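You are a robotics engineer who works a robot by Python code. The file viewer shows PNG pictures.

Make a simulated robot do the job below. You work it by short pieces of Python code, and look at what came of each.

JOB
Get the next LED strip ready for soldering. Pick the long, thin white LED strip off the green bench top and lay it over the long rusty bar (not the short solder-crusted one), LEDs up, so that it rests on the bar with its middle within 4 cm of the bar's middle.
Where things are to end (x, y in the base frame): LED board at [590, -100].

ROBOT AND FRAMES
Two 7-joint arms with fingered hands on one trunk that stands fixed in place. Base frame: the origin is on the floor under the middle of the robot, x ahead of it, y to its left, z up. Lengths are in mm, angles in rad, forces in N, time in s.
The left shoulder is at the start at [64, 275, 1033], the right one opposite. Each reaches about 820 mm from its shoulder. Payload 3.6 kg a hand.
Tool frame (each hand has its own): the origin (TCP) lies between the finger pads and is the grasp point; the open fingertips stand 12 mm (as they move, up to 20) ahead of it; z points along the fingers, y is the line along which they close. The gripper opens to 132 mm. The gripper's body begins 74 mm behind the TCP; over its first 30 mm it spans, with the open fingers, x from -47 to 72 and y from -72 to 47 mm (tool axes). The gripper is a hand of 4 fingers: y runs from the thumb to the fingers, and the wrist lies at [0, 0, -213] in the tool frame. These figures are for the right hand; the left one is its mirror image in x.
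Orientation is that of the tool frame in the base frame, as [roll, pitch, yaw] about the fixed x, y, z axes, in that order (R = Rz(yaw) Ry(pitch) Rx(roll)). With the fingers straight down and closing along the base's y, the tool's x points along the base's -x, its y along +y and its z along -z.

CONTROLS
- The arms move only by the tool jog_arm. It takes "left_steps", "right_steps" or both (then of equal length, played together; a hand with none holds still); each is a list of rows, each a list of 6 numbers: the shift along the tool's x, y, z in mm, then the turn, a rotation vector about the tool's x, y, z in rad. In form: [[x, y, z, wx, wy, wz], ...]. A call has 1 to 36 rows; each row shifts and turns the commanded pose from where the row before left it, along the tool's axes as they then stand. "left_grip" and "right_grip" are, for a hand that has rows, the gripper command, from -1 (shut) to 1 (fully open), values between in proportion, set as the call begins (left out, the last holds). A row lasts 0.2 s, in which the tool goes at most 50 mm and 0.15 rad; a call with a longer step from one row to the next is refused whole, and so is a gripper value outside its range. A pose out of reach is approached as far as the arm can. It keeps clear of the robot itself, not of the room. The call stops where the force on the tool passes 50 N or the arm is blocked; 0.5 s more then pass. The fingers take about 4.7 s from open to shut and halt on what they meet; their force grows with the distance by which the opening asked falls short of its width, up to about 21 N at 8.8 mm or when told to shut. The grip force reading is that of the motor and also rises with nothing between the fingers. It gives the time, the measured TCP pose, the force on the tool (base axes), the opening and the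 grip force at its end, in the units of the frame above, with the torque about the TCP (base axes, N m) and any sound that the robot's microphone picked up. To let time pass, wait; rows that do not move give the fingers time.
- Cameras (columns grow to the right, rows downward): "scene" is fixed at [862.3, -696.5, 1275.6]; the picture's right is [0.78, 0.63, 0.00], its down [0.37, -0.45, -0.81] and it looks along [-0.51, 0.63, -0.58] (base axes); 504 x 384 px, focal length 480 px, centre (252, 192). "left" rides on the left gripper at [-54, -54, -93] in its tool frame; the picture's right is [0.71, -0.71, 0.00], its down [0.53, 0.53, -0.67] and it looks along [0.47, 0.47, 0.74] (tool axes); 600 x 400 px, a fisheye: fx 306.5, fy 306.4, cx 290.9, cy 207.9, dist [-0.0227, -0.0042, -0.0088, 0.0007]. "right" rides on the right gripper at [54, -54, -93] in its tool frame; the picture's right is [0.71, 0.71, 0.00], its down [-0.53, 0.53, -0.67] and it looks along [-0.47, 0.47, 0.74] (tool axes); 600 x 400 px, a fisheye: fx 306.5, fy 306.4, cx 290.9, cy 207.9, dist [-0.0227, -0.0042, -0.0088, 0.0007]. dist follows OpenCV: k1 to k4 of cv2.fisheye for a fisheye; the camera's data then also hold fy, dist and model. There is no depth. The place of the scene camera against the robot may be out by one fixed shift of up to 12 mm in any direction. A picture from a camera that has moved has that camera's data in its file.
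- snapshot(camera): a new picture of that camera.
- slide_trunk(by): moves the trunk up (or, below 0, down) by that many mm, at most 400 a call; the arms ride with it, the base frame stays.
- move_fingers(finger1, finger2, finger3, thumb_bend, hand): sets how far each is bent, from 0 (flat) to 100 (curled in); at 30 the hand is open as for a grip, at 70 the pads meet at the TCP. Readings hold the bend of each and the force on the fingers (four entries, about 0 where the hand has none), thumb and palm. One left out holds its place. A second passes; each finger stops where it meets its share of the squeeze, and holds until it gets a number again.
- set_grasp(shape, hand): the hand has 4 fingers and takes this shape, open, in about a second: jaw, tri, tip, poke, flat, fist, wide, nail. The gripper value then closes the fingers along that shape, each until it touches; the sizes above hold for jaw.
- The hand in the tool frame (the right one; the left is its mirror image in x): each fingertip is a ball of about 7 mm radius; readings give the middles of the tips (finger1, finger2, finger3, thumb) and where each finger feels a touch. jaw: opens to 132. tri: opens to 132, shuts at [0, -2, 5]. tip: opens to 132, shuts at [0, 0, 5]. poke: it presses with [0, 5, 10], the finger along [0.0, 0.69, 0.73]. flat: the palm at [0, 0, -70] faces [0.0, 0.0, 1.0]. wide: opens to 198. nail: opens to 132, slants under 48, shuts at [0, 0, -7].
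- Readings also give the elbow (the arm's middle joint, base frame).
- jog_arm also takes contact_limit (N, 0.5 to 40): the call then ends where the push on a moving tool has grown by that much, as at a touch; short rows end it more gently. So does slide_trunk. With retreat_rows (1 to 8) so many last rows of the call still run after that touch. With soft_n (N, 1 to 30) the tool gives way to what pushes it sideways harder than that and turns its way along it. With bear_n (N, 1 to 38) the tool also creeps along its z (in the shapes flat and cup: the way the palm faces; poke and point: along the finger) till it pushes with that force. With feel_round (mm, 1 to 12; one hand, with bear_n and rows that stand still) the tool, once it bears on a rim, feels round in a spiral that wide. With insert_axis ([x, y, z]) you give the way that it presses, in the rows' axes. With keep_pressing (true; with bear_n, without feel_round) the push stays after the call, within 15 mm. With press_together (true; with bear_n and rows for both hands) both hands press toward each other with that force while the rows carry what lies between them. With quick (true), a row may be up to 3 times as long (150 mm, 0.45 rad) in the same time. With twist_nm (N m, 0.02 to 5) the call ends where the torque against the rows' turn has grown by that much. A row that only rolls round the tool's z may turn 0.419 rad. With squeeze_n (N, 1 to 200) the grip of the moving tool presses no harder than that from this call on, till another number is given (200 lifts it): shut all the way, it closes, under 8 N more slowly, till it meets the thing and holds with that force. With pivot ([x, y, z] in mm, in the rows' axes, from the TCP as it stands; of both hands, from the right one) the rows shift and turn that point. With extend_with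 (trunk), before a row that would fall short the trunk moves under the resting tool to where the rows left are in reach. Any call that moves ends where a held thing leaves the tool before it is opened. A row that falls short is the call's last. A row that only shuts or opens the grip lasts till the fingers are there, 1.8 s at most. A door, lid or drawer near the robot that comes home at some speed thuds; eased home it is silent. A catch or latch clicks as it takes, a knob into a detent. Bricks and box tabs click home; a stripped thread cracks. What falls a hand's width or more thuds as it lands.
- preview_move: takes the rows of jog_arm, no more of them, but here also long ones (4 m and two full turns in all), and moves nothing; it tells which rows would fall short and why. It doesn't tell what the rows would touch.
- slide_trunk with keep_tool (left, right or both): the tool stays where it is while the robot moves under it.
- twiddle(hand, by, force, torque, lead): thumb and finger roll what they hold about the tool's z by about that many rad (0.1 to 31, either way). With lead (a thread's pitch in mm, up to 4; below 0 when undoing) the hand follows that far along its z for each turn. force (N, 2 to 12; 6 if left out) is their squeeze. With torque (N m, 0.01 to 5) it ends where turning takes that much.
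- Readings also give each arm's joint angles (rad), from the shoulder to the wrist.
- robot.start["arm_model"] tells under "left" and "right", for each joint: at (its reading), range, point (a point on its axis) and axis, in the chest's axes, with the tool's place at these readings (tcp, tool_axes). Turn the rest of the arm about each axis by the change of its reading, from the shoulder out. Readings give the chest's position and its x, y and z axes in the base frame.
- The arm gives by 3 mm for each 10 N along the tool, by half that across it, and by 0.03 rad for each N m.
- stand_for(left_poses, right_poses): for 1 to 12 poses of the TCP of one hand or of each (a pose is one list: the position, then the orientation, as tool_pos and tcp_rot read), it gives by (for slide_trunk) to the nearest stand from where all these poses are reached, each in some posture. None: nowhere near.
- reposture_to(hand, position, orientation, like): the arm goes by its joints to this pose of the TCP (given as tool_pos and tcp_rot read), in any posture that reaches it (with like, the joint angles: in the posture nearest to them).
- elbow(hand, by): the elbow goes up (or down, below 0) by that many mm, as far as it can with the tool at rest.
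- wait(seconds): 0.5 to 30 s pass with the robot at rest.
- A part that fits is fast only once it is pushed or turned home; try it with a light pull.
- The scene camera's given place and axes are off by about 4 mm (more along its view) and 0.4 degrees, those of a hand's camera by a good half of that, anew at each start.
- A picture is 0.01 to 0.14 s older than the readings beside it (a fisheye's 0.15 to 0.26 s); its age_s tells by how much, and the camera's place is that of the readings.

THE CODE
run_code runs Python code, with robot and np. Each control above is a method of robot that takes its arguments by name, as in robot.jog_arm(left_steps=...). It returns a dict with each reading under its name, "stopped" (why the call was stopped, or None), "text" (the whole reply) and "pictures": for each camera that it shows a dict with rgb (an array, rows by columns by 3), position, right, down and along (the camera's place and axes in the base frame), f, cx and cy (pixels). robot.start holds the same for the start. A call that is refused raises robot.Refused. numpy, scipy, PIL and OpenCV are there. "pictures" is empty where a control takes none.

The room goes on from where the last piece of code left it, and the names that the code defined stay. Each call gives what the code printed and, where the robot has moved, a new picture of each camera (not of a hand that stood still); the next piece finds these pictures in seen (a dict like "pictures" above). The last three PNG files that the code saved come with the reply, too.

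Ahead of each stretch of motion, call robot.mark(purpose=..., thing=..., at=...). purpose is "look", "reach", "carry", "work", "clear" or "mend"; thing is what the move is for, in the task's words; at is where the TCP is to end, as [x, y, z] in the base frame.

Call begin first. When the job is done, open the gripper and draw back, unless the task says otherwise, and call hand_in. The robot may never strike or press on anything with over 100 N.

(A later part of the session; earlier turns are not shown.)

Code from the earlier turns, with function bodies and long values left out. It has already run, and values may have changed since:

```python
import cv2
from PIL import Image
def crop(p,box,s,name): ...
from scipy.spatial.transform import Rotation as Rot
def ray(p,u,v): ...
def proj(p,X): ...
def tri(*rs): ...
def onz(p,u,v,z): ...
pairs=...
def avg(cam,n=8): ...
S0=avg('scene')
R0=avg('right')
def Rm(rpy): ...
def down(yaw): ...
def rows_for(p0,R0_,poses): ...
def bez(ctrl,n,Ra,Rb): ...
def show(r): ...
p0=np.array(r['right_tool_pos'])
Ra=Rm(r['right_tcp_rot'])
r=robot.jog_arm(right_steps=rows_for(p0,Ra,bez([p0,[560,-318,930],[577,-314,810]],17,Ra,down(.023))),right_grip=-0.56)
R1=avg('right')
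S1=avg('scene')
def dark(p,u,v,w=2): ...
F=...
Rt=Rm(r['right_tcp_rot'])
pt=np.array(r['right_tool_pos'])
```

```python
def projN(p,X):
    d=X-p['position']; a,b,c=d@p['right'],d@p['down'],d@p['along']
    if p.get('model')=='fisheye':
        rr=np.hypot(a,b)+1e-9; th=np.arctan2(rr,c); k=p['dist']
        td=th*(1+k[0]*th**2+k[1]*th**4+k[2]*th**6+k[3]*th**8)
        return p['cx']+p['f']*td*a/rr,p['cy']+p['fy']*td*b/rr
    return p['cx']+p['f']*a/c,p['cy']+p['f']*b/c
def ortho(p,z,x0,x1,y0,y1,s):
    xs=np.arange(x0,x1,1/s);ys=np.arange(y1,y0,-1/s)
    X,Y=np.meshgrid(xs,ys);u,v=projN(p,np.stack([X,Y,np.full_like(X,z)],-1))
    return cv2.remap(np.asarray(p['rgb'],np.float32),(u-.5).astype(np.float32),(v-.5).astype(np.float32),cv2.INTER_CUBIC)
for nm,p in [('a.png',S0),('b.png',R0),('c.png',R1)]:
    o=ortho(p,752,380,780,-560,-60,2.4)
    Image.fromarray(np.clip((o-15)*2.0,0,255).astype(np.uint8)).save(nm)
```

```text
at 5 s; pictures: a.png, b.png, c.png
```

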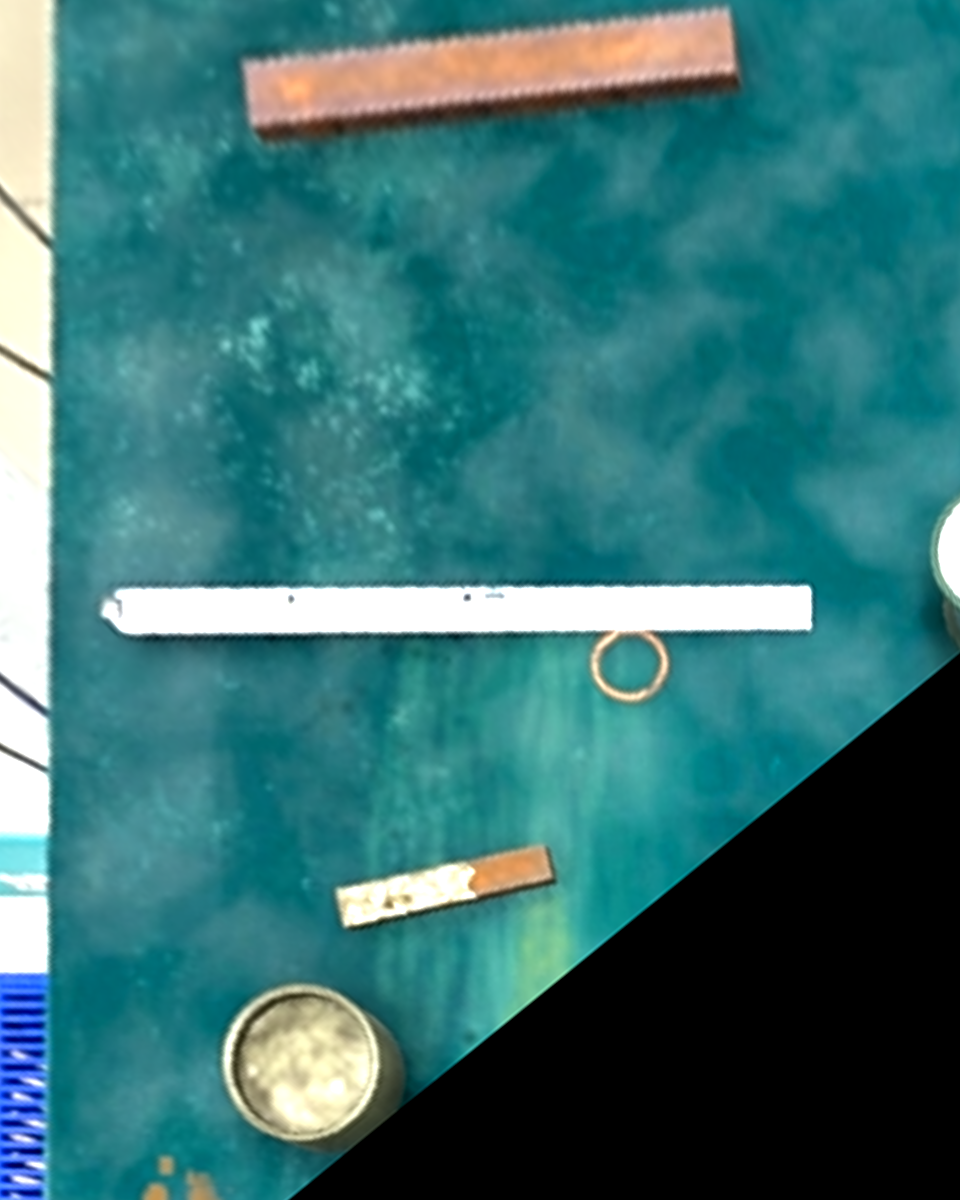

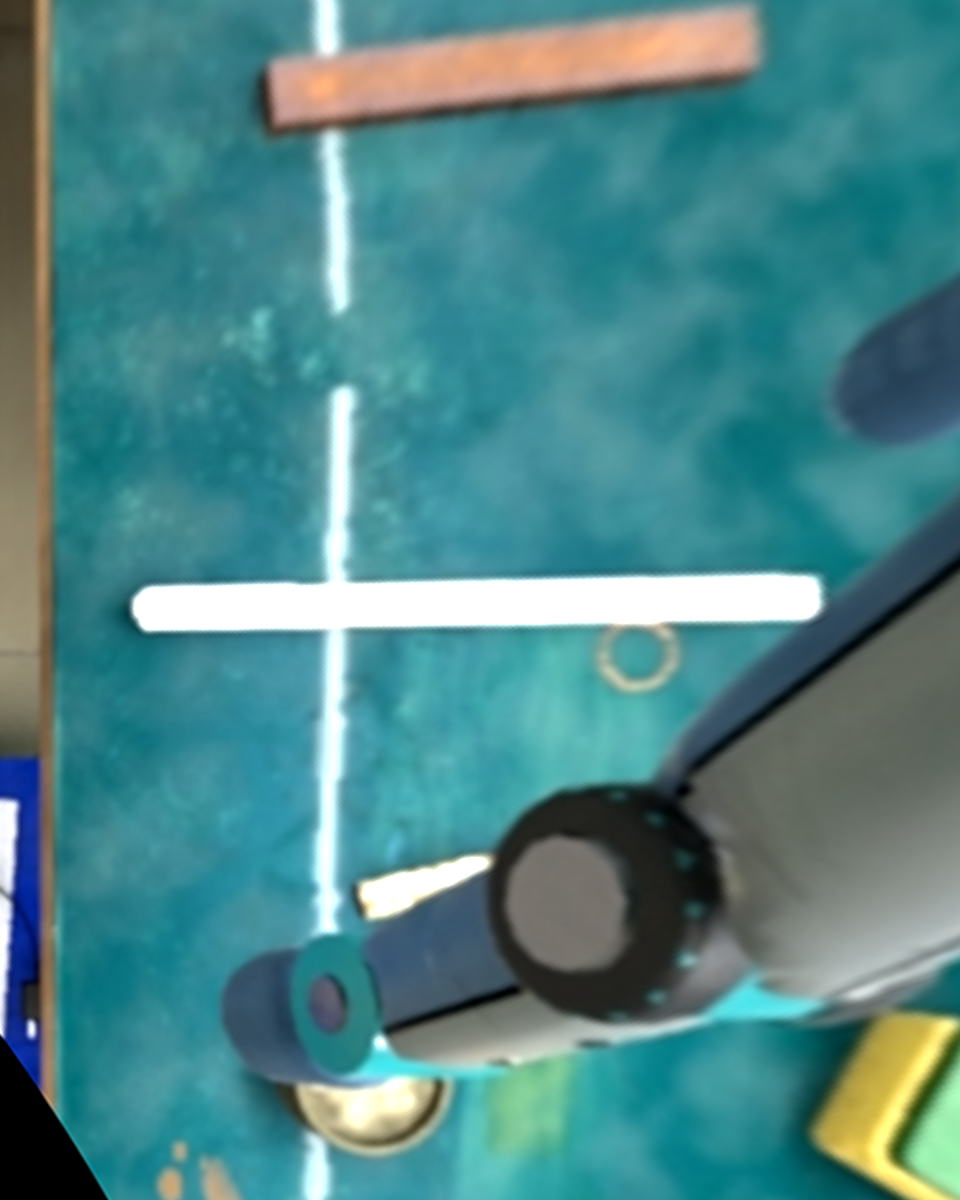

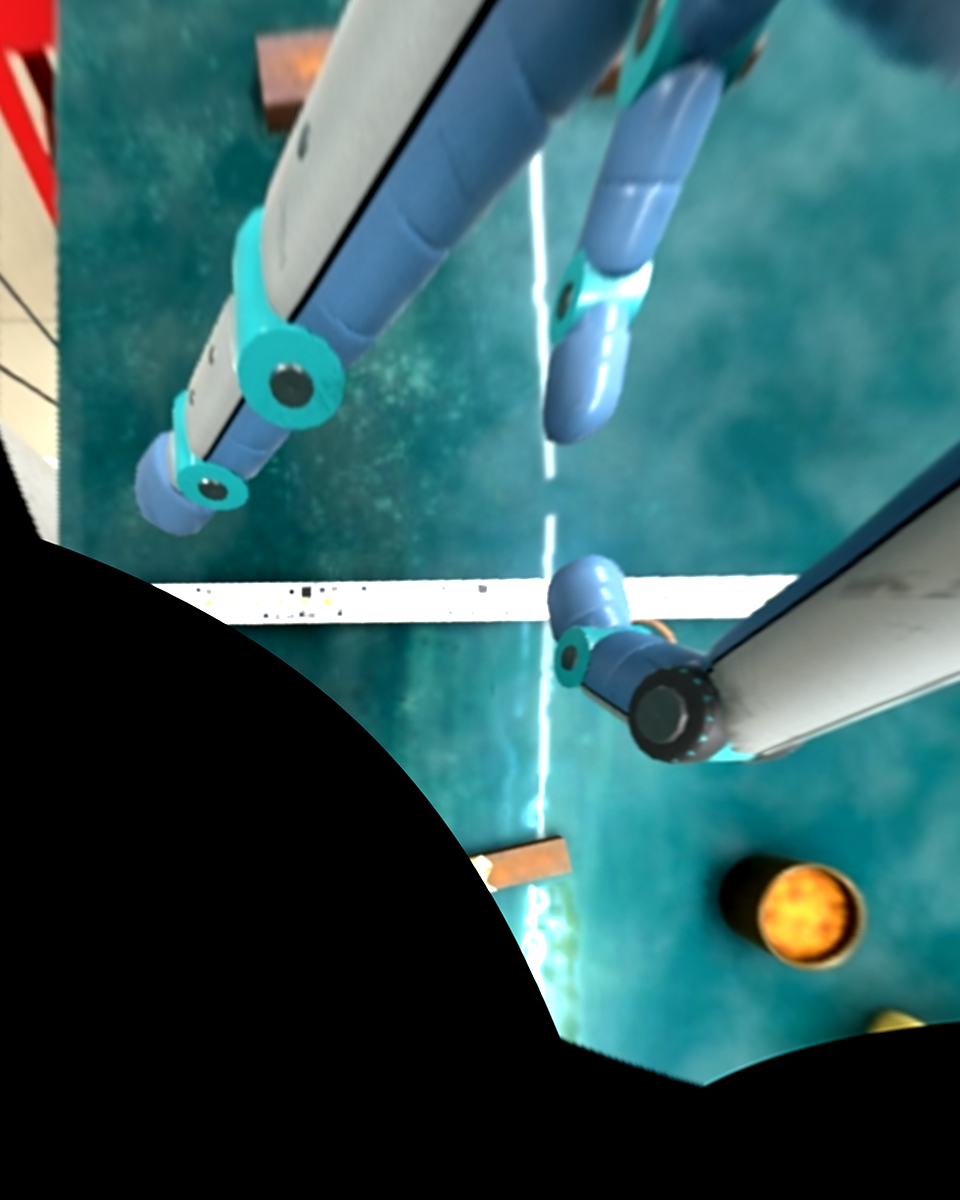

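```python
from scipy.optimize import least_squares
s=2.;x0,x1,y0,y1=380,780,-560,-60
def bp(p):
    g=ortho(p,752,x0,x1,y0,y1,s).mean(2);return cv2.GaussianBlur(g,(0,0),2.5)-cv2.GaussianBlur(g,(0,0),10)
def mask(p):
    o=ortho(p,752,x0,x1,y0,y1,s);m=(o[...,1]>o[...,0]+12)&(o[...,2]<o[...,1]*1.2+2)&(o.mean(2)<105)
    return cv2.erode(m.astype(np.uint8),np.ones((25,25),np.uint8))
V={'S':S0,'R0':R0,'R1':R1};B={k:bp(p) for k,p in V.items()};M={k:mask(p) for k,p in V.items()}
ms=[];h=28;w=14
for a,b in [('S','R0'),('S','R1'),('R0','R1')]:
    n=0
    for j in range(50,950,30):
        for i in range(70,750,30):
            if M[a][j-h:j+h,i-h:i+h].mean()<.99 or M[b][j-h:j+h,i-h:i+h].mean()<.99: continue
            c=cv2.matchTemplate(B[b][j-h-w:j+h+w,i-h-w:i+h+w],B[a][j-h:j+h,i-h:i+h],cv2.TM_CCOEFF_NORMED)
            jj,ii=np.unravel_index(c.argmax(),c.shape)
            if c.max()<.75 or min(jj,ii)==0 or max(jj,ii)==2*w: continue
            di=ii-w+.5*(c[jj,ii-1]-c[jj,ii+1])/(c[jj,ii-1]-2*c[jj,ii]+c[jj,ii+1]);dj=jj-w+.5*(c[jj-1,ii]-c[jj+1,ii])/(c[jj-1,ii]-2*c[jj,ii]+c[jj+1,ii])
            ms.append((a,proj(V[a],[x0+i/s,y1-j/s,752]),b,proj(V[b],[x0+(i+di)/s,y1-(j+dj)/s,752])));n+=1
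    print(a,b,n)
def adj(p,d):
    A=np.array([p['right'],p['down'],p['along']]).T;q=dict(p);q['position']=p['position']+A@d[:3]
    A=A@Rot.from_rotvec(d[3:6]/1000).as_matrix();q['right'],q['down'],q['along']=A.T;return q
def cams(x): return {'S':adj(S0,x[:6]),'R0':adj(R0,x[6:12]+x[13:19]),'R1':adj(R1,x[6:12])}
def res(x):
    C=cams(x);o=[]
    for a,ua,b,ub in ms: o+=list((onz(C[a],*ua,x[12])-onz(C[b],*ub,x[12]))[:2]/.5)
    for k,(a,b,c) in F.items(): o+=list(np.array(tri(ray(C['S'],*a),ray(C['R0'],*b),ray(C['R1'],*c))[1])/.3)
    return np.r_[o,x[:3]/6,x[3:6]/6,x[6:9]/1.7,x[9:12]/4,x[13:16]/.5,x[16:19]/1.5]
xi=np.zeros(19);xi[12]=752
sol=least_squares(res,xi,loss='soft_l1',diff_step=None);print(sol.x,np.std(sol.fun));print(np.sqrt(np.diag(np.linalg.inv(sol.jac.T@sol.jac))))
C=cams(sol.x)
for k,(a,b,c) in F.items():
    X,e=tri(ray(C['S'],*a),ray(C['R0'],*b),ray(C['R1'],*c));print(k,X,np.array(e))
for k,(a,b) in pairs.items():
    X,e=tri(ray(C['S'],*a),ray(C['R0'],*b)); print(k,X,np.array(e))
```

```text
S R0 227
S R1 104
R0 R1 83
[ 10.6   4.8   6.6   6.3  -8.7  -3.5   0.   -0.   -0.7   2.2  -0.2  -3.3
 751.8   0.2   1.6   0.2   0.   -0.5   2.3] 0.5791361760238706
[2.5 1.8 2.1 0.6 2.8 1.4 1.7 1.7 1.9 0.7 1.8 2.2 1.8 0.5 0.4 0.5 0.6 0.8
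 0.4]
chip1 [ 507.7 -309.2  757. ] [0.1 0.1 0. ]
chip2 [ 579.3 -307.2  755.6] [0.1 0.1 0.1]
dot [ 655.3 -310.2  754.4] [0.1 0.3 0.3]
s far+ [ 719.6 -301.2  753.7] [0.1 0.1]
s far- [ 719.6 -316.6  752.8] [0.4 0.4]
s near+ [ 436.9 -306.5  757. ] [0.3 0.3]
s near- [ 438.2 -323.   756.1] [0.2 0.2]
chip1 [ 507.4 -309.4  757. ] [0.1 0.1]
chip2 [ 579.3 -307.5  755.7] [0.1 0.1]
ring [ 645.3 -332.4  753.1] [0.1 0.1]
b near- [ 490.3 -117.8  758.1] [1. 1.]
b near+ [487.8 -92.2 759.5] [1.1 1.1]
b far- [688.5 -94.1 759. ] [0.2 0.2]
b far+ [686.3 -68.8 759.3] [0.3 0.3]
at 5 s; pictures: none, as the robot has not moved
```

```python
robot.mark(purpose='reach',thing='LED strip',at=[575.5,-311,752])
p0=np.array(r['right_tool_pos']);Ra=Rm(r['right_tcp_rot'])
r=robot.jog_arm(right_steps=rows_for(p0,Ra,bez([p0,[575.5,-311,785],[575.5,-311,758.5]],7,Ra,down(.22))))
show(r)
R2=avg('right',4);S2=avg('scene',4)
crop(R2,(170,110,400,300),5,'a.png');crop(S2,(185,220,365,355),7,'b.png')
```

```text
time_s: 7.3
right_tool_pos: [575.0, -311.0, 758.3]
right_tcp_rot: [-3.138, -0.003, -2.916]
right_ft_force: [-0.3, -0.7, 0.1]
right_moment: [-0.03, -0.01, 0.02]
right_finger_gap: 29.6
right_grasp_force: 0.1
right_shape: nail
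right_bend: [6.0, 66.0, 6.0, 55.0]
right_finger forces: [0.0, 0.0, 0.1, 0.1, 0.0, 0.0]
right_fingertips: [[94.8, -0.4, -8.5], [-0.5, 20.9, -7.2], [-94.9, -0.9, -7.6], [-0.6, -22.2, -7.3]]
right_joint angles: [1.321, 0.935, -1.145, 1.288, 1.484, -1.52, -1.185]
right_elbow: [322.8, -450.8, 989.2]
right joints allow a turn about the tool's z of: [4.189, -1.745]
trunk travel left (down, up): [-288.0, 388.0]
chest position: [23.5, 0.2, 1011.3]
chest axes: [[0.9944, -0.0001, -0.1059], [0.0001, 1.0, -0.0001], [0.1059, 0.0, 0.9944]]
at 7 s; pictures: scene, right, a.png, b.png
```

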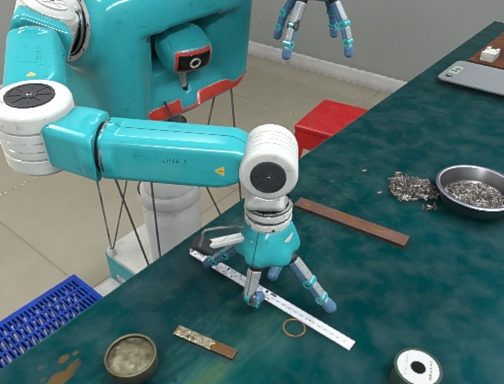

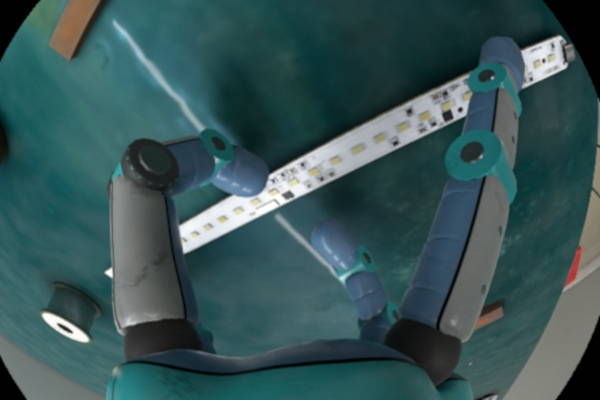

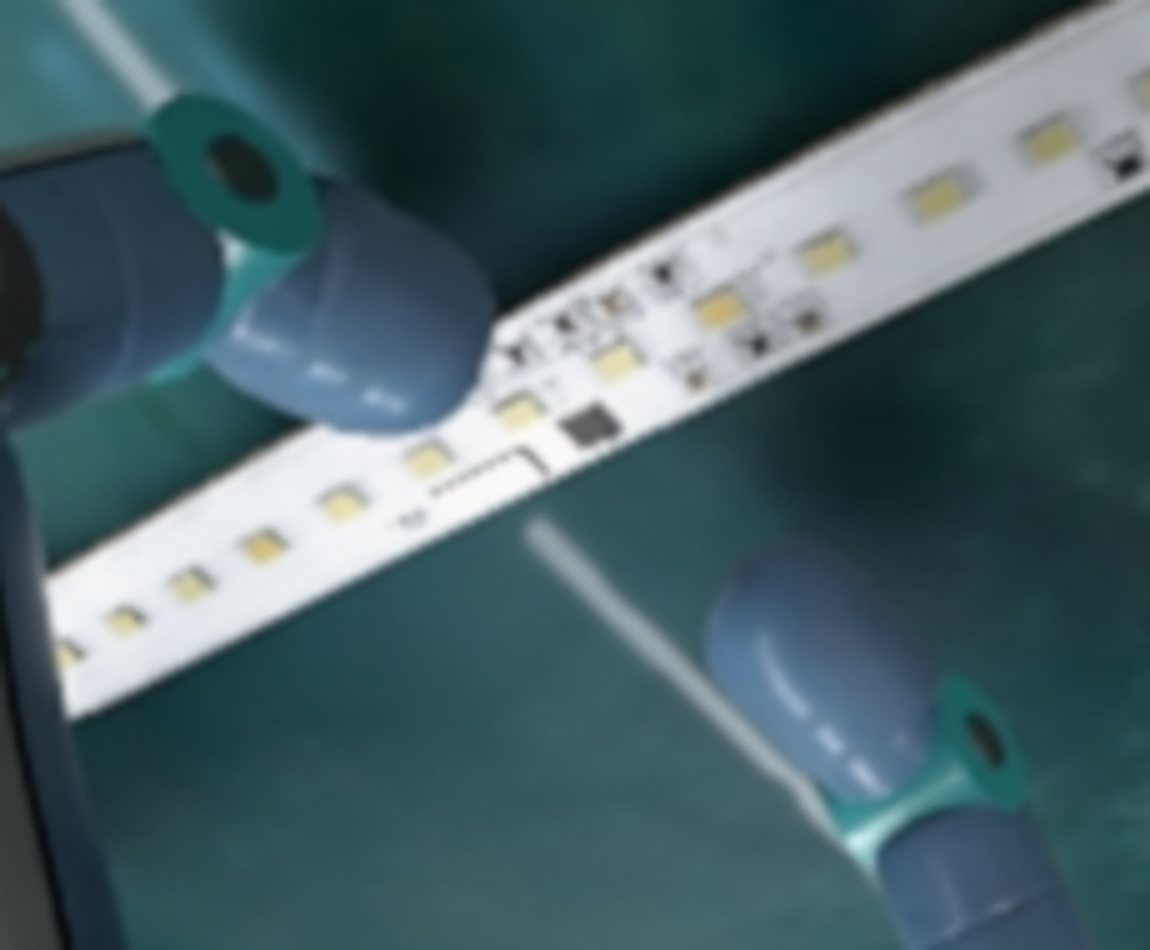

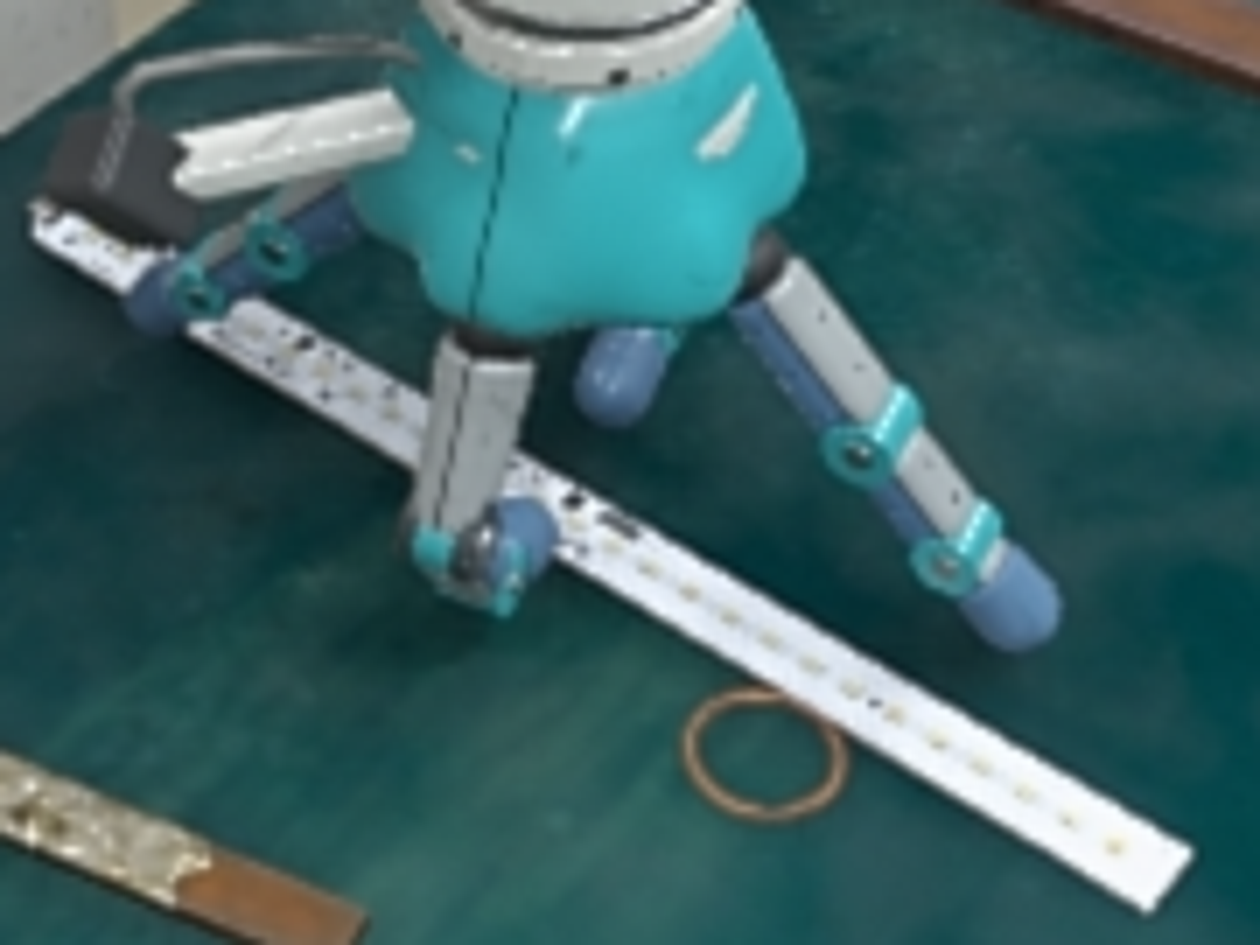

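```python
C2=adj(R2,sol.x[6:12]);c=(170+592/5,110+426/5)
print(tri(ray(C['R1'],*F['chip2'][2]),ray(C2,*c)),tri(ray(C['S'],*F['chip2'][0]),ray(C2,*c)))
c=dark(R2,447,116,3)
print(tri(ray(C['R1'],*F['chip1'][2]),ray(C2,*c)),tri(ray(C['S'],*F['chip1'][0]),ray(C2,*c)))
Rt=Rm(r['right_tcp_rot']);pt=np.array(r['right_tool_pos'])
for uv in [(170+600/5,110+262/5),(170+700/5,110+403/5),(170+100/5,110+548/5),(170+200/5,110+652/5),(560,36),(567,66)]:
    X=onz(C2,*uv,754.7);print(X,Rt.T@(X-pt))
crop(R2,(480,10,600,110),9,'a.png')
```

```text
(array([ 579.1, -306.9,  754.9]), [np.float64(0.29380310431166634), np.float64(0.29380310431156437)]) (array([ 578.9, -306.6,  754.8]), [np.float64(0.05851269371075457), np.float64(0.058512693710833716)])
(array([ 506.9, -306.2,  749.7]), [np.float64(0.1589723375748497), np.float64(0.15897233757492213)]) (array([ 509.9, -312. ,  759.9]), [np.float64(0.6758780511248457), np.float64(0.6758780511247572)])
[ 569.8 -320.   754.7] [ 7.  -7.6  3.6]
[ 570.1 -304.1  754.7] [3.2 7.8 3.6]
[ 625.  -318.5  754.7] [-47.  -18.5   3.5]
[ 626.3 -302.9  754.7] [-51.8  -3.6   3.5]
[ 438.2 -322.2  754.7] [135.8  19.7   3.9]
[ 436.8 -307.1  754.7] [133.8  34.7   3.9]
at 7 s; pictures: a.png
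```

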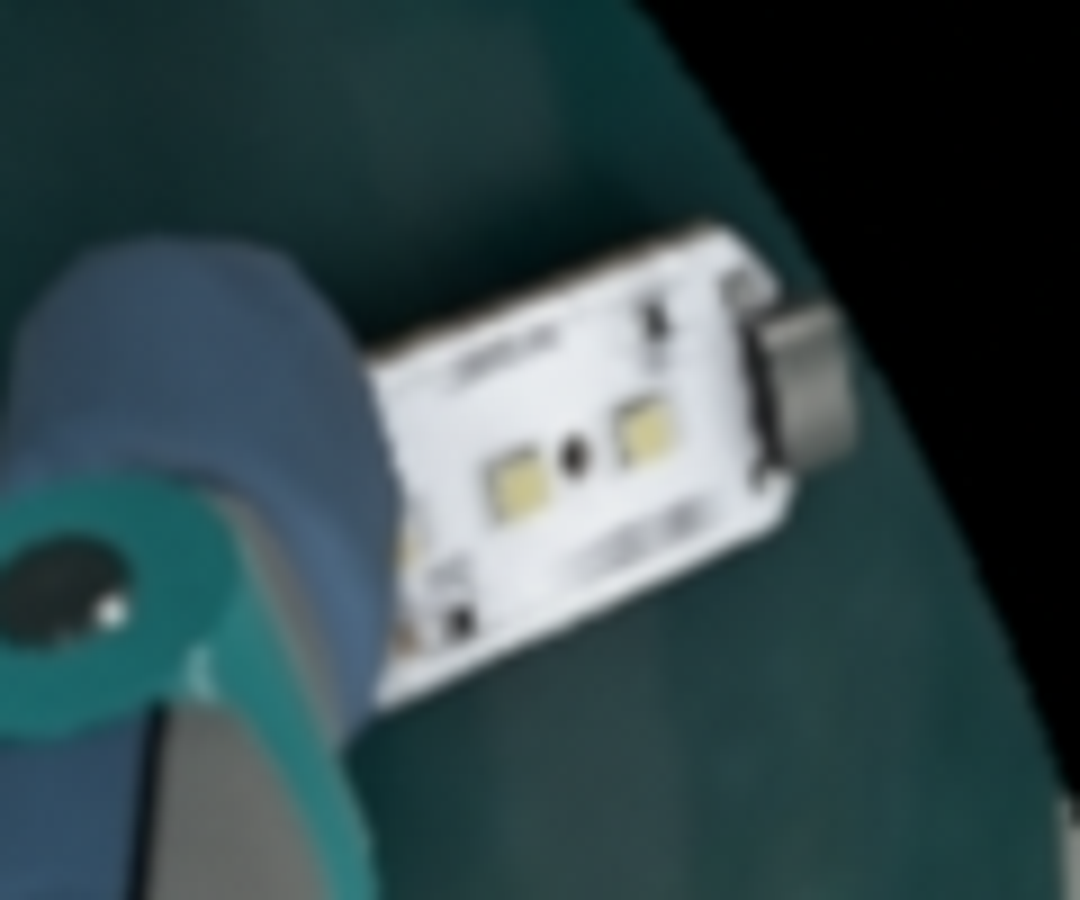

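```python
Z=[0,0,0,0,0,0]
robot.mark(purpose='reach',thing='LED strip',at=[575,-311,752])
r=robot.jog_arm(right_steps=[Z]*5,bear_n=3)
show(r)
```

```text
time_s: 8.6
right_tool_pos: [576.0, -310.5, 751.9]
right_tcp_rot: [-3.138, -0.003, -2.916]
right_ft_force: [-0.3, -0.3, -0.1]
right_mean force: [-0.2, -0.18, 0.06]
right_moment: [0.0, 0.01, 0.01]
right_finger_gap: 29.6
right_grasp_force: 0.1
right_shape: nail
right_bend: [6.0, 66.0, 6.0, 55.0]
right_finger forces: [0.1, 0.0, 0.0, 0.0, 0.1, 0.0]
right_fingertips: [[94.8, -0.4, -8.5], [-0.5, 20.9, -7.2], [-94.9, -0.9, -7.6], [-0.6, -22.2, -7.3]]
right_joint angles: [1.311, 0.93, -1.147, 1.283, 1.477, -1.51, -1.187]
right_elbow: [324.5, -449.2, 990.1]
right joints allow a turn about the tool's z of: [4.189, -1.745]
trunk travel left (down, up): [-288.0, 388.0]
chest position: [23.5, 0.2, 1011.3]
chest axes: [[0.9944, 0.0, -0.1059], [0.0, 1.0, 0.0], [0.1059, 0.0, 0.9944]]
at 9 s; pictures: scene, right
```

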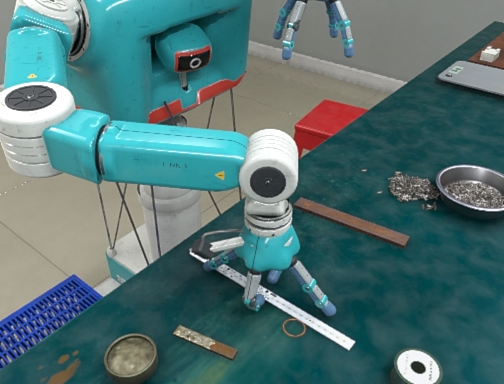

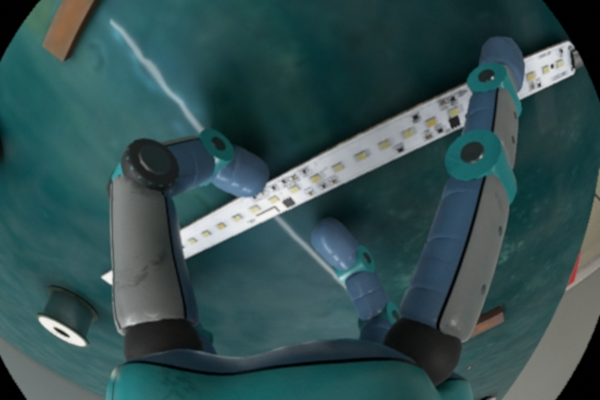

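```python
robot.mark(purpose='reach',thing='LED strip',at=[576,-310.5,750])
r=robot.jog_arm(right_steps=[Z]*6,bear_n=3)
show(r)
```

```text
time_s: 10.0
right_tool_pos: [575.7, -311.2, 749.1]
right_tcp_rot: [-3.138, -0.002, -2.916]
right_ft_force: [0.1, 0.4, 2.9]
right_mean force: [-0.33, 0.08, 1.62]
right_moment: [-0.01, -0.02, 0.01]
right_finger_gap: 30.0
right_grasp_force: 0.0
right_shape: nail
right_bend: [6.0, 66.0, 6.0, 55.0]
right_finger forces: [0.1, 1.5, 0.0, 0.0, 1.4, 0.1]
right_fingertips: [[94.8, -0.4, -8.5], [-0.5, 20.9, -7.2], [-94.9, -0.9, -7.6], [-0.8, -21.5, -6.7]]
right_touch: [-, [-0.4, 19.0, -0.1], -, [0.2, -21.1, 0.4]]
right_joint angles: [1.307, 0.929, -1.147, 1.281, 1.475, -1.504, -1.19]
right_elbow: [322.1, -450.7, 984.4]
right joints allow a turn about the tool's z of: [4.189, -1.745]
trunk travel left (down, up): [-288.0, 388.0]
chest position: [23.2, 0.3, 1011.4]
chest axes: [[0.9944, 0.0, -0.1056], [0.0, 1.0, -0.0001], [0.1056, 0.0001, 0.9944]]
at 10 s; pictures: scene
```

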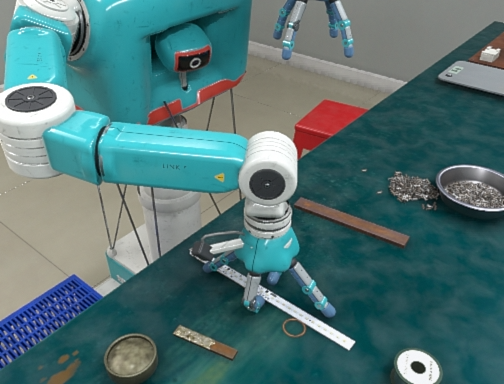

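```python
robot.mark(purpose='reach',thing='LED strip',at=[575.7,-311.2,749])
r=robot.jog_arm(right_steps=[Z],right_grip=-1,bear_n=3,squeeze_n=5)
show(r)
R3=avg('right',3);crop(R3,(170,110,400,300),5,'a.png')
```

```text
time_s: 11.5
right_tool_pos: [575.3, -310.9, 749.3]
right_tcp_rot: [-3.138, 0.001, -2.916]
right_ft_force: [-0.6, -0.3, 5.4]
right_moment: [-0.01, -0.02, -0.01]
right_finger_gap: 14.1
right_grasp_force: 5.2
right_shape: nail
right_bend: [9.0, 73.0, 10.0, 60.0]
right_finger forces: [0.9, 4.6, 1.2, 0.0, 4.6, 0.0]
right_fingertips: [[91.9, 0.3, -6.5], [0.3, 11.9, -7.7], [-92.4, 0.3, -5.2], [-0.1, -13.1, -7.8]]
right_touch: [[92.3, -0.9, -0.4], [-0.1, 7.8, -3.9], [-92.0, -0.8, -0.9], [-0.8, -9.0, -3.7]]
right_joint angles: [1.306, 0.93, -1.147, 1.285, 1.473, -1.504, -1.187]
right_elbow: [322.1, -450.7, 984.4]
right joints allow a turn about the tool's z of: [4.189, -1.745]
trunk travel left (down, up): [-288.0, 388.0]
chest position: [23.0, 0.3, 1011.4]
chest axes: [[0.9944, 0.0, -0.1054], [0.0, 1.0, -0.0001], [0.1054, 0.0001, 0.9944]]
at 12 s; pictures: scene, right, a.png
```

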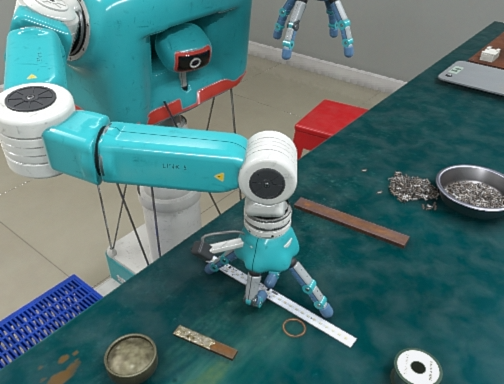

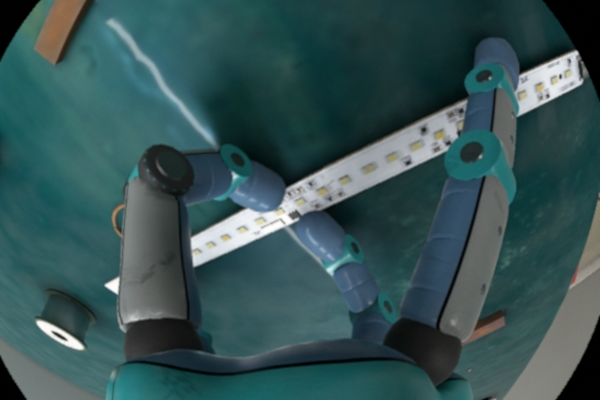

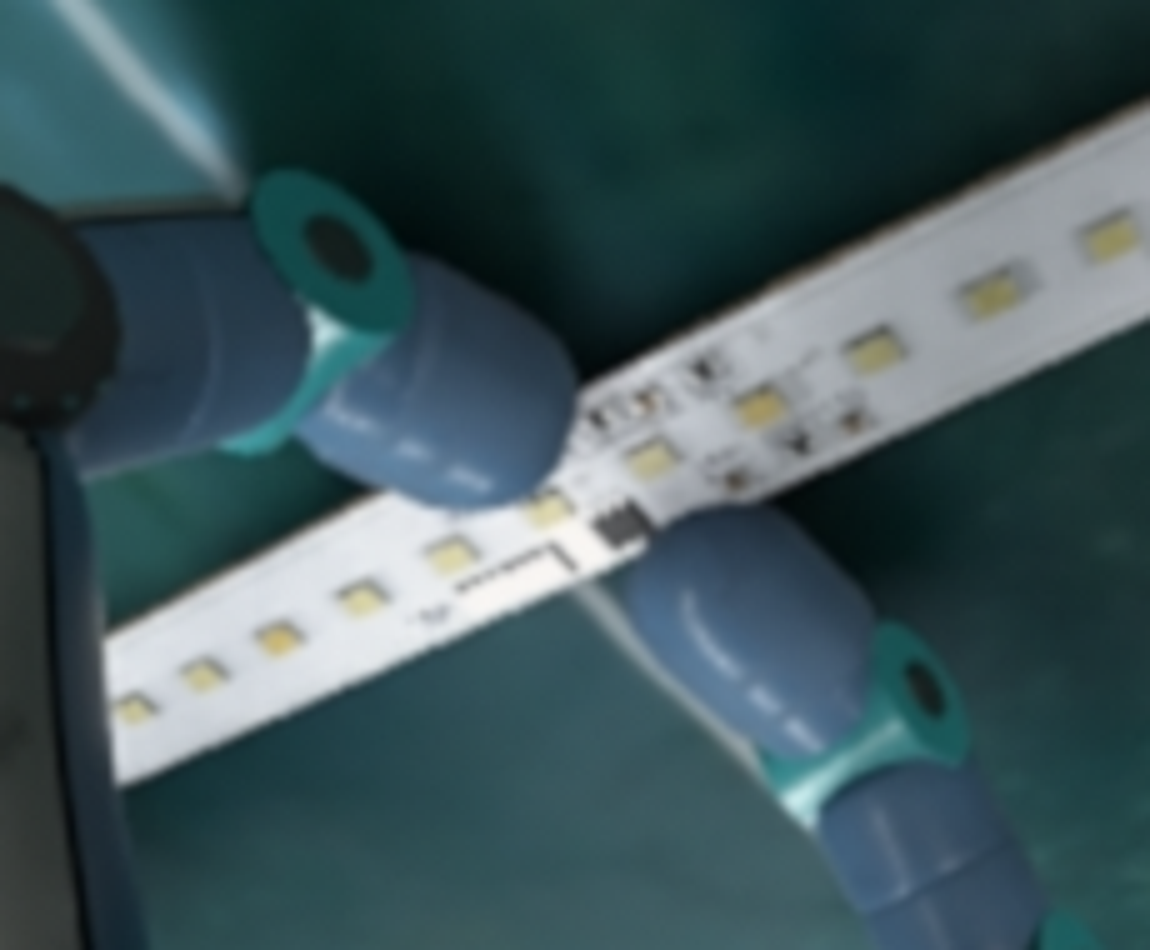

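```python
robot.mark(purpose='carry',thing='LED strip',at=[575.3,-311,781])
r=robot.jog_arm(right_steps=[[0,0,-8,0,0,0]]*4)
show(r)
R4=avg('right',3);S4=avg('scene',4);crop(R4,(90,20,600,320),3,'a.png');crop(S4,(175,210,375,355),6,'b.png')
```

```text
time_s: 12.8
right_tool_pos: [575.0, -310.5, 779.2]
right_tcp_rot: [-3.138, -0.001, -2.914]
right_ft_force: [0.2, 0.5, -0.4]
right_moment: [0.03, 0.01, 0.0]
right_finger_gap: 12.5
right_grasp_force: 4.7
right_shape: nail
right_bend: [14.0, 73.0, 14.0, 60.0]
right_finger forces: [0.0, 4.9, 0.1, 0.0, 5.2, 0.0]
right_fingertips: [[88.8, 0.1, -1.8], [-0.3, 10.2, -8.2], [-87.1, -0.1, -2.3], [0.7, -12.0, -7.9]]
right_touch: [-, [1.1, 8.3, -3.4], -, [-0.5, -9.3, -2.4]]
right_joint angles: [1.347, 0.949, -1.124, 1.297, 1.497, -1.562, -1.183]
right_elbow: [322.8, -451.9, 997.9]
right joints allow a turn about the tool's z of: [4.189, -1.745]
trunk travel left (down, up): [-288.0, 388.0]
chest position: [23.4, 0.2, 1011.3]
chest axes: [[0.9944, 0.0, -0.1058], [0.0, 1.0, 0.0], [0.1058, 0.0, 0.9944]]
at 13 s; pictures: scene, right, a.png, b.png
```

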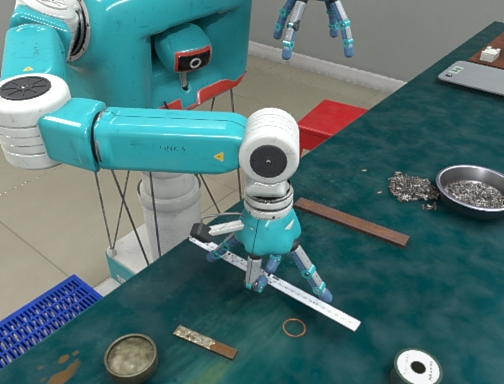

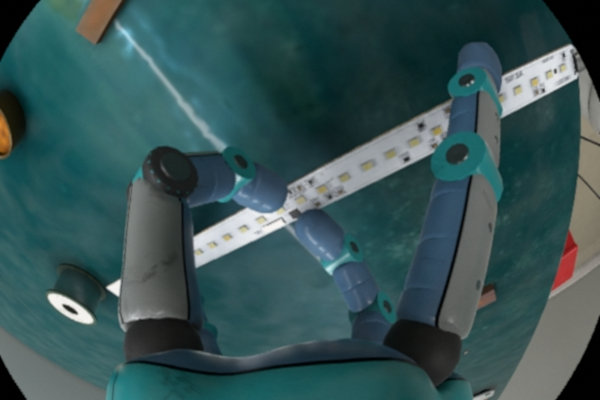

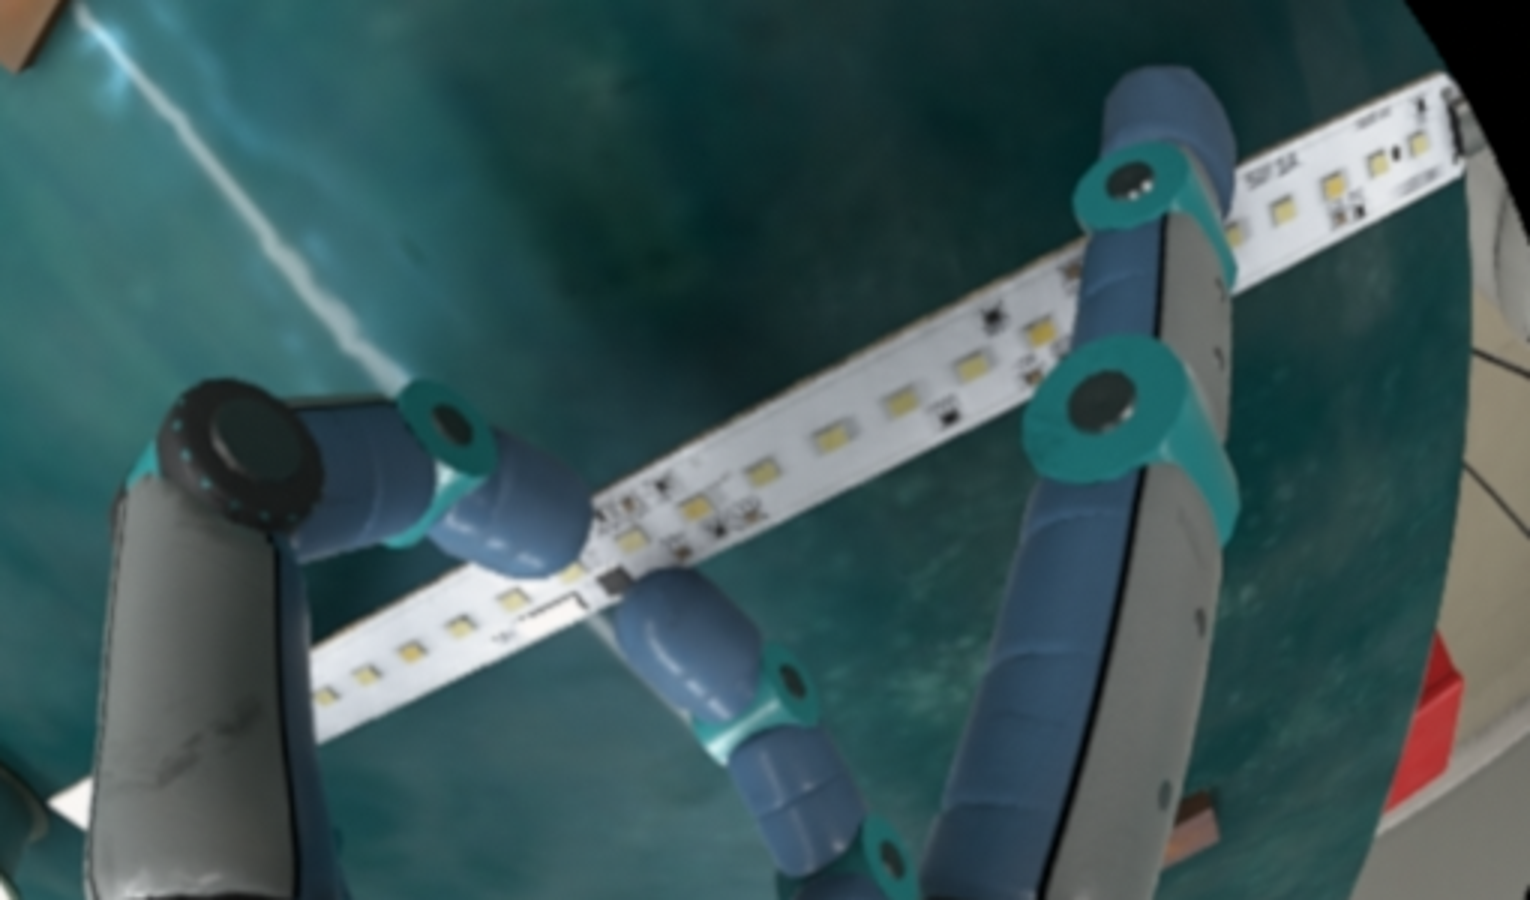

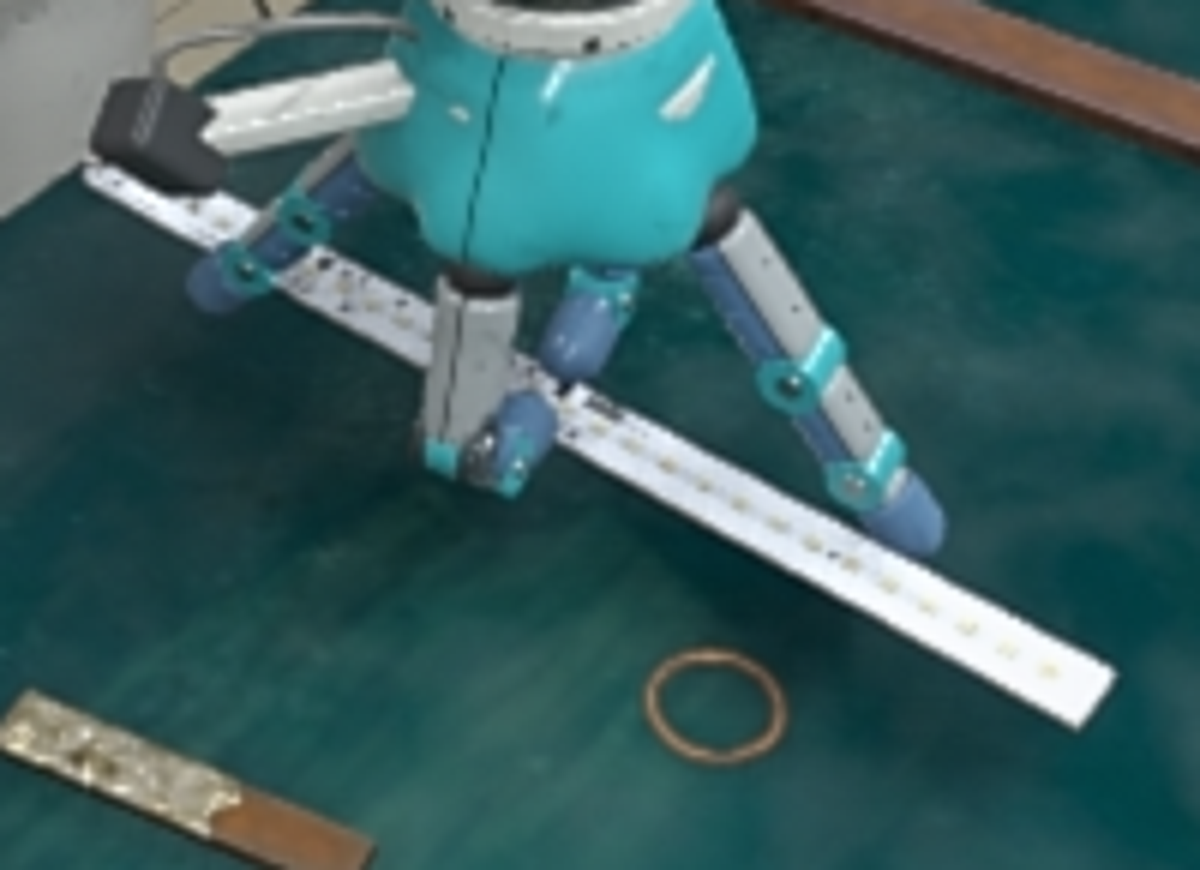

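```python
def res2(x):
    Cc=cams(x);c2=adj(R2,x[6:12])
    e=tri(ray(Cc['S'],*F['chip2'][0]),ray(Cc['R1'],*F['chip2'][2]),ray(c2,170+592/5,110+426/5))[1]
    return np.r_[res(x),np.array(e)/.4,np.full(10,(x[12]-749.4)/1.)]
sol2=least_squares(res2,sol.x,loss='soft_l1');print(sol2.x);C=cams(sol2.x);xs=sol2.x
G={}
for k,(a,b) in pairs.items():
    G[k],e=tri(ray(C['S'],*a),ray(C['R0'],*b)); print(k,G[k],np.array(e))
C4=adj(R4,xs[6:12]);CS4=adj(S4,xs[:6])
Rt=Rm(r['right_tcp_rot']);pt=np.array(r['right_tool_pos'])
ru=lambda u,v:(90+u/3,20+v/3); su=lambda u,v:(175+u/6,210+v/6)
for k,a,b in [('chip2',su(565,388),ru(614,581)),('far-',su(1080,729),ru(47,802)),('res+',su(402,300),ru(949,415)),('res-',su(345,308),ru(991,317))]:
    X,e=tri(ray(CS4,*a),ray(C4,*b));print(k,X,np.array(e),Rt.T@(X-pt))
o=np.vstack([ortho(CS4,782.7,410,750,-345,-275,4),ortho(C4,782.7,410,750,-345,-275,4),ortho(C['S'],757,410,750,-130,-60,4),ortho(C['R0'],757,410,750,-130,-60,4)])
Image.fromarray(np.clip(o,0,255).astype(np.uint8)).save('a.png')
```

```text
[  9.7   7.    7.3   6.3  -8.9  -3.5  -0.4  -2.4   0.2   2.3  -0.2  -3.4
 749.5   0.2   1.6   0.1  -0.   -0.5   2.4]
s far+ [ 719.2 -302.3  751.4] [0.1 0.1]
s far- [ 719.2 -317.7  750.5] [0.3 0.3]
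s near+ [ 436.4 -307.6  754.7] [0.3 0.3]
s near- [ 437.7 -324.1  753.8] [0.2 0.2]
chip1 [ 506.9 -310.4  754.6] [0.1 0.1]
chip2 [ 578.8 -308.6  753.3] [0.1 0.1]
ring [ 644.9 -333.5  750.7] [0.1 0.1]
b near- [ 489.8 -118.8  755.8] [1. 1.]
b near+ [487.3 -93.1 757.1] [1.1 1.1]
b far- [688.1 -95.1 756.7] [0.2 0.2]
b far+ [685.9 -69.7 756.9] [0.3 0.3]
chip2 [ 578.6 -304.4  782.7] [1. 1.] [-4.8  5.1 -3.5]
far- [ 719.5 -311.9  780.8] [0.6 0.6] [-140.5  -34.    -1.6]
res+ [ 530.1 -306.4  783. ] [1. 1.] [42.8 14.1 -3.8]
res- [ 521.  -316.8  782.9] [0.8 0.8] [54.   6.  -3.6]
at 13 s; pictures: a.png
```

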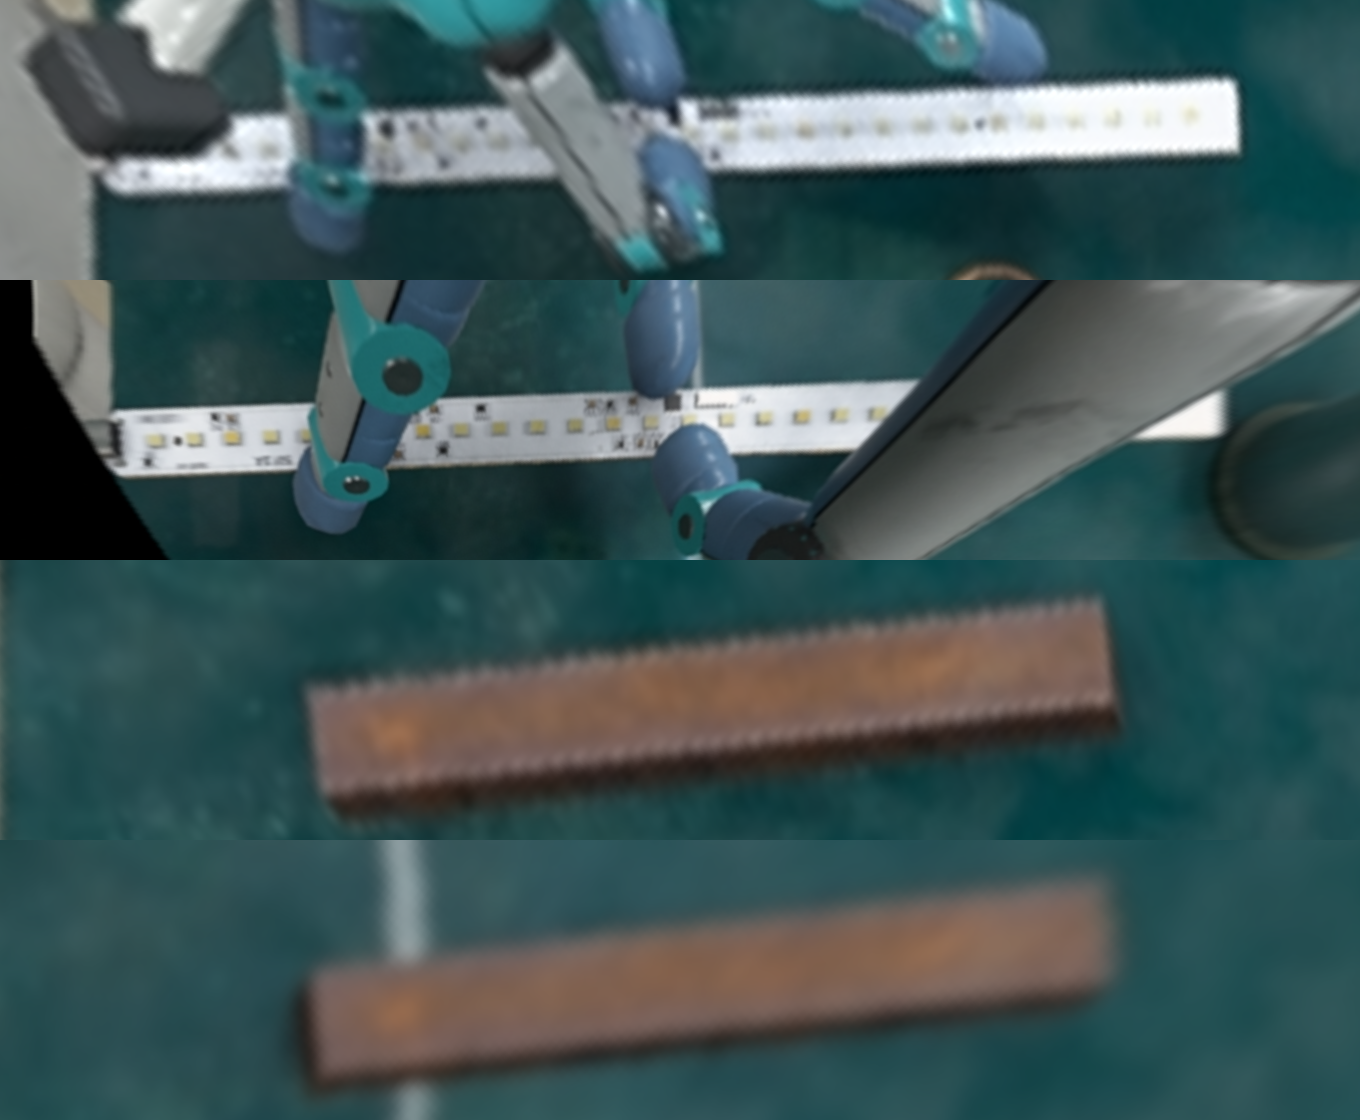

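```python
robot.mark(purpose='carry',thing='LED strip',at=[585.3,-94.2,770])
p0=np.array(r['right_tool_pos']);Ra=Rm(r['right_tcp_rot'])
r=robot.jog_arm(right_steps=rows_for(p0,Ra,bez([p0,[577,-275,805],[585,-105,810],[585.3,-94.2,770]],14,Ra,down(.301))))
show(r)
R5=avg('right',3);S5=avg('scene',4);crop(R5,(90,20,600,320),3,'a.png');crop(S5,(260,150,450,280),7,'b.png')
C5=adj(R5,xs[6:12]);CS5=adj(S5,xs[:6]);zs=r['right_tool_pos'][2]+3.3
o=np.vstack([ortho(p,z,420,760,-130,-60,4) for p,z in [(CS5,zs),(C5,zs),(CS5,757),(C5,757)]])
Image.fromarray(np.clip(o,0,255).astype(np.uint8)).save('c.png')
```

```text
time_s: 15.9
right_tool_pos: [586.3, -95.3, 771.5]
right_tcp_rot: [3.138, 0.003, -2.847]
right_ft_force: [-0.7, -0.7, -0.6]
right_moment: [0.04, 0.02, 0.04]
right_finger_gap: 12.5
right_grasp_force: 4.6
right_shape: nail
right_bend: [14.0, 73.0, 14.0, 60.0]
right_finger forces: [0.0, 5.0, 0.1, 0.0, 5.2, 0.2]
right_fingertips: [[88.8, 0.1, -1.8], [-0.3, 10.2, -8.2], [-87.1, -0.1, -2.3], [0.7, -12.0, -7.9]]
right_touch: [-, [0.9, 6.2, -2.6], -, [-0.9, -9.3, -3.1]]
right_joint angles: [1.508, 0.438, -1.173, 1.012, 1.429, -1.564, -1.011]
right_elbow: [374.1, -293.3, 993.4]
right joints allow a turn about the tool's z of: [4.014, -1.92]
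trunk travel left (down, up): [-288.0, 388.0]
chest position: [23.4, 0.2, 1012.1]
chest axes: [[0.9944, 0.0, -0.1054], [0.0, 1.0, 0.0], [0.1054, 0.0, 0.9944]]
at 16 s; pictures: scene, right, a.png, b.png, c.png
```

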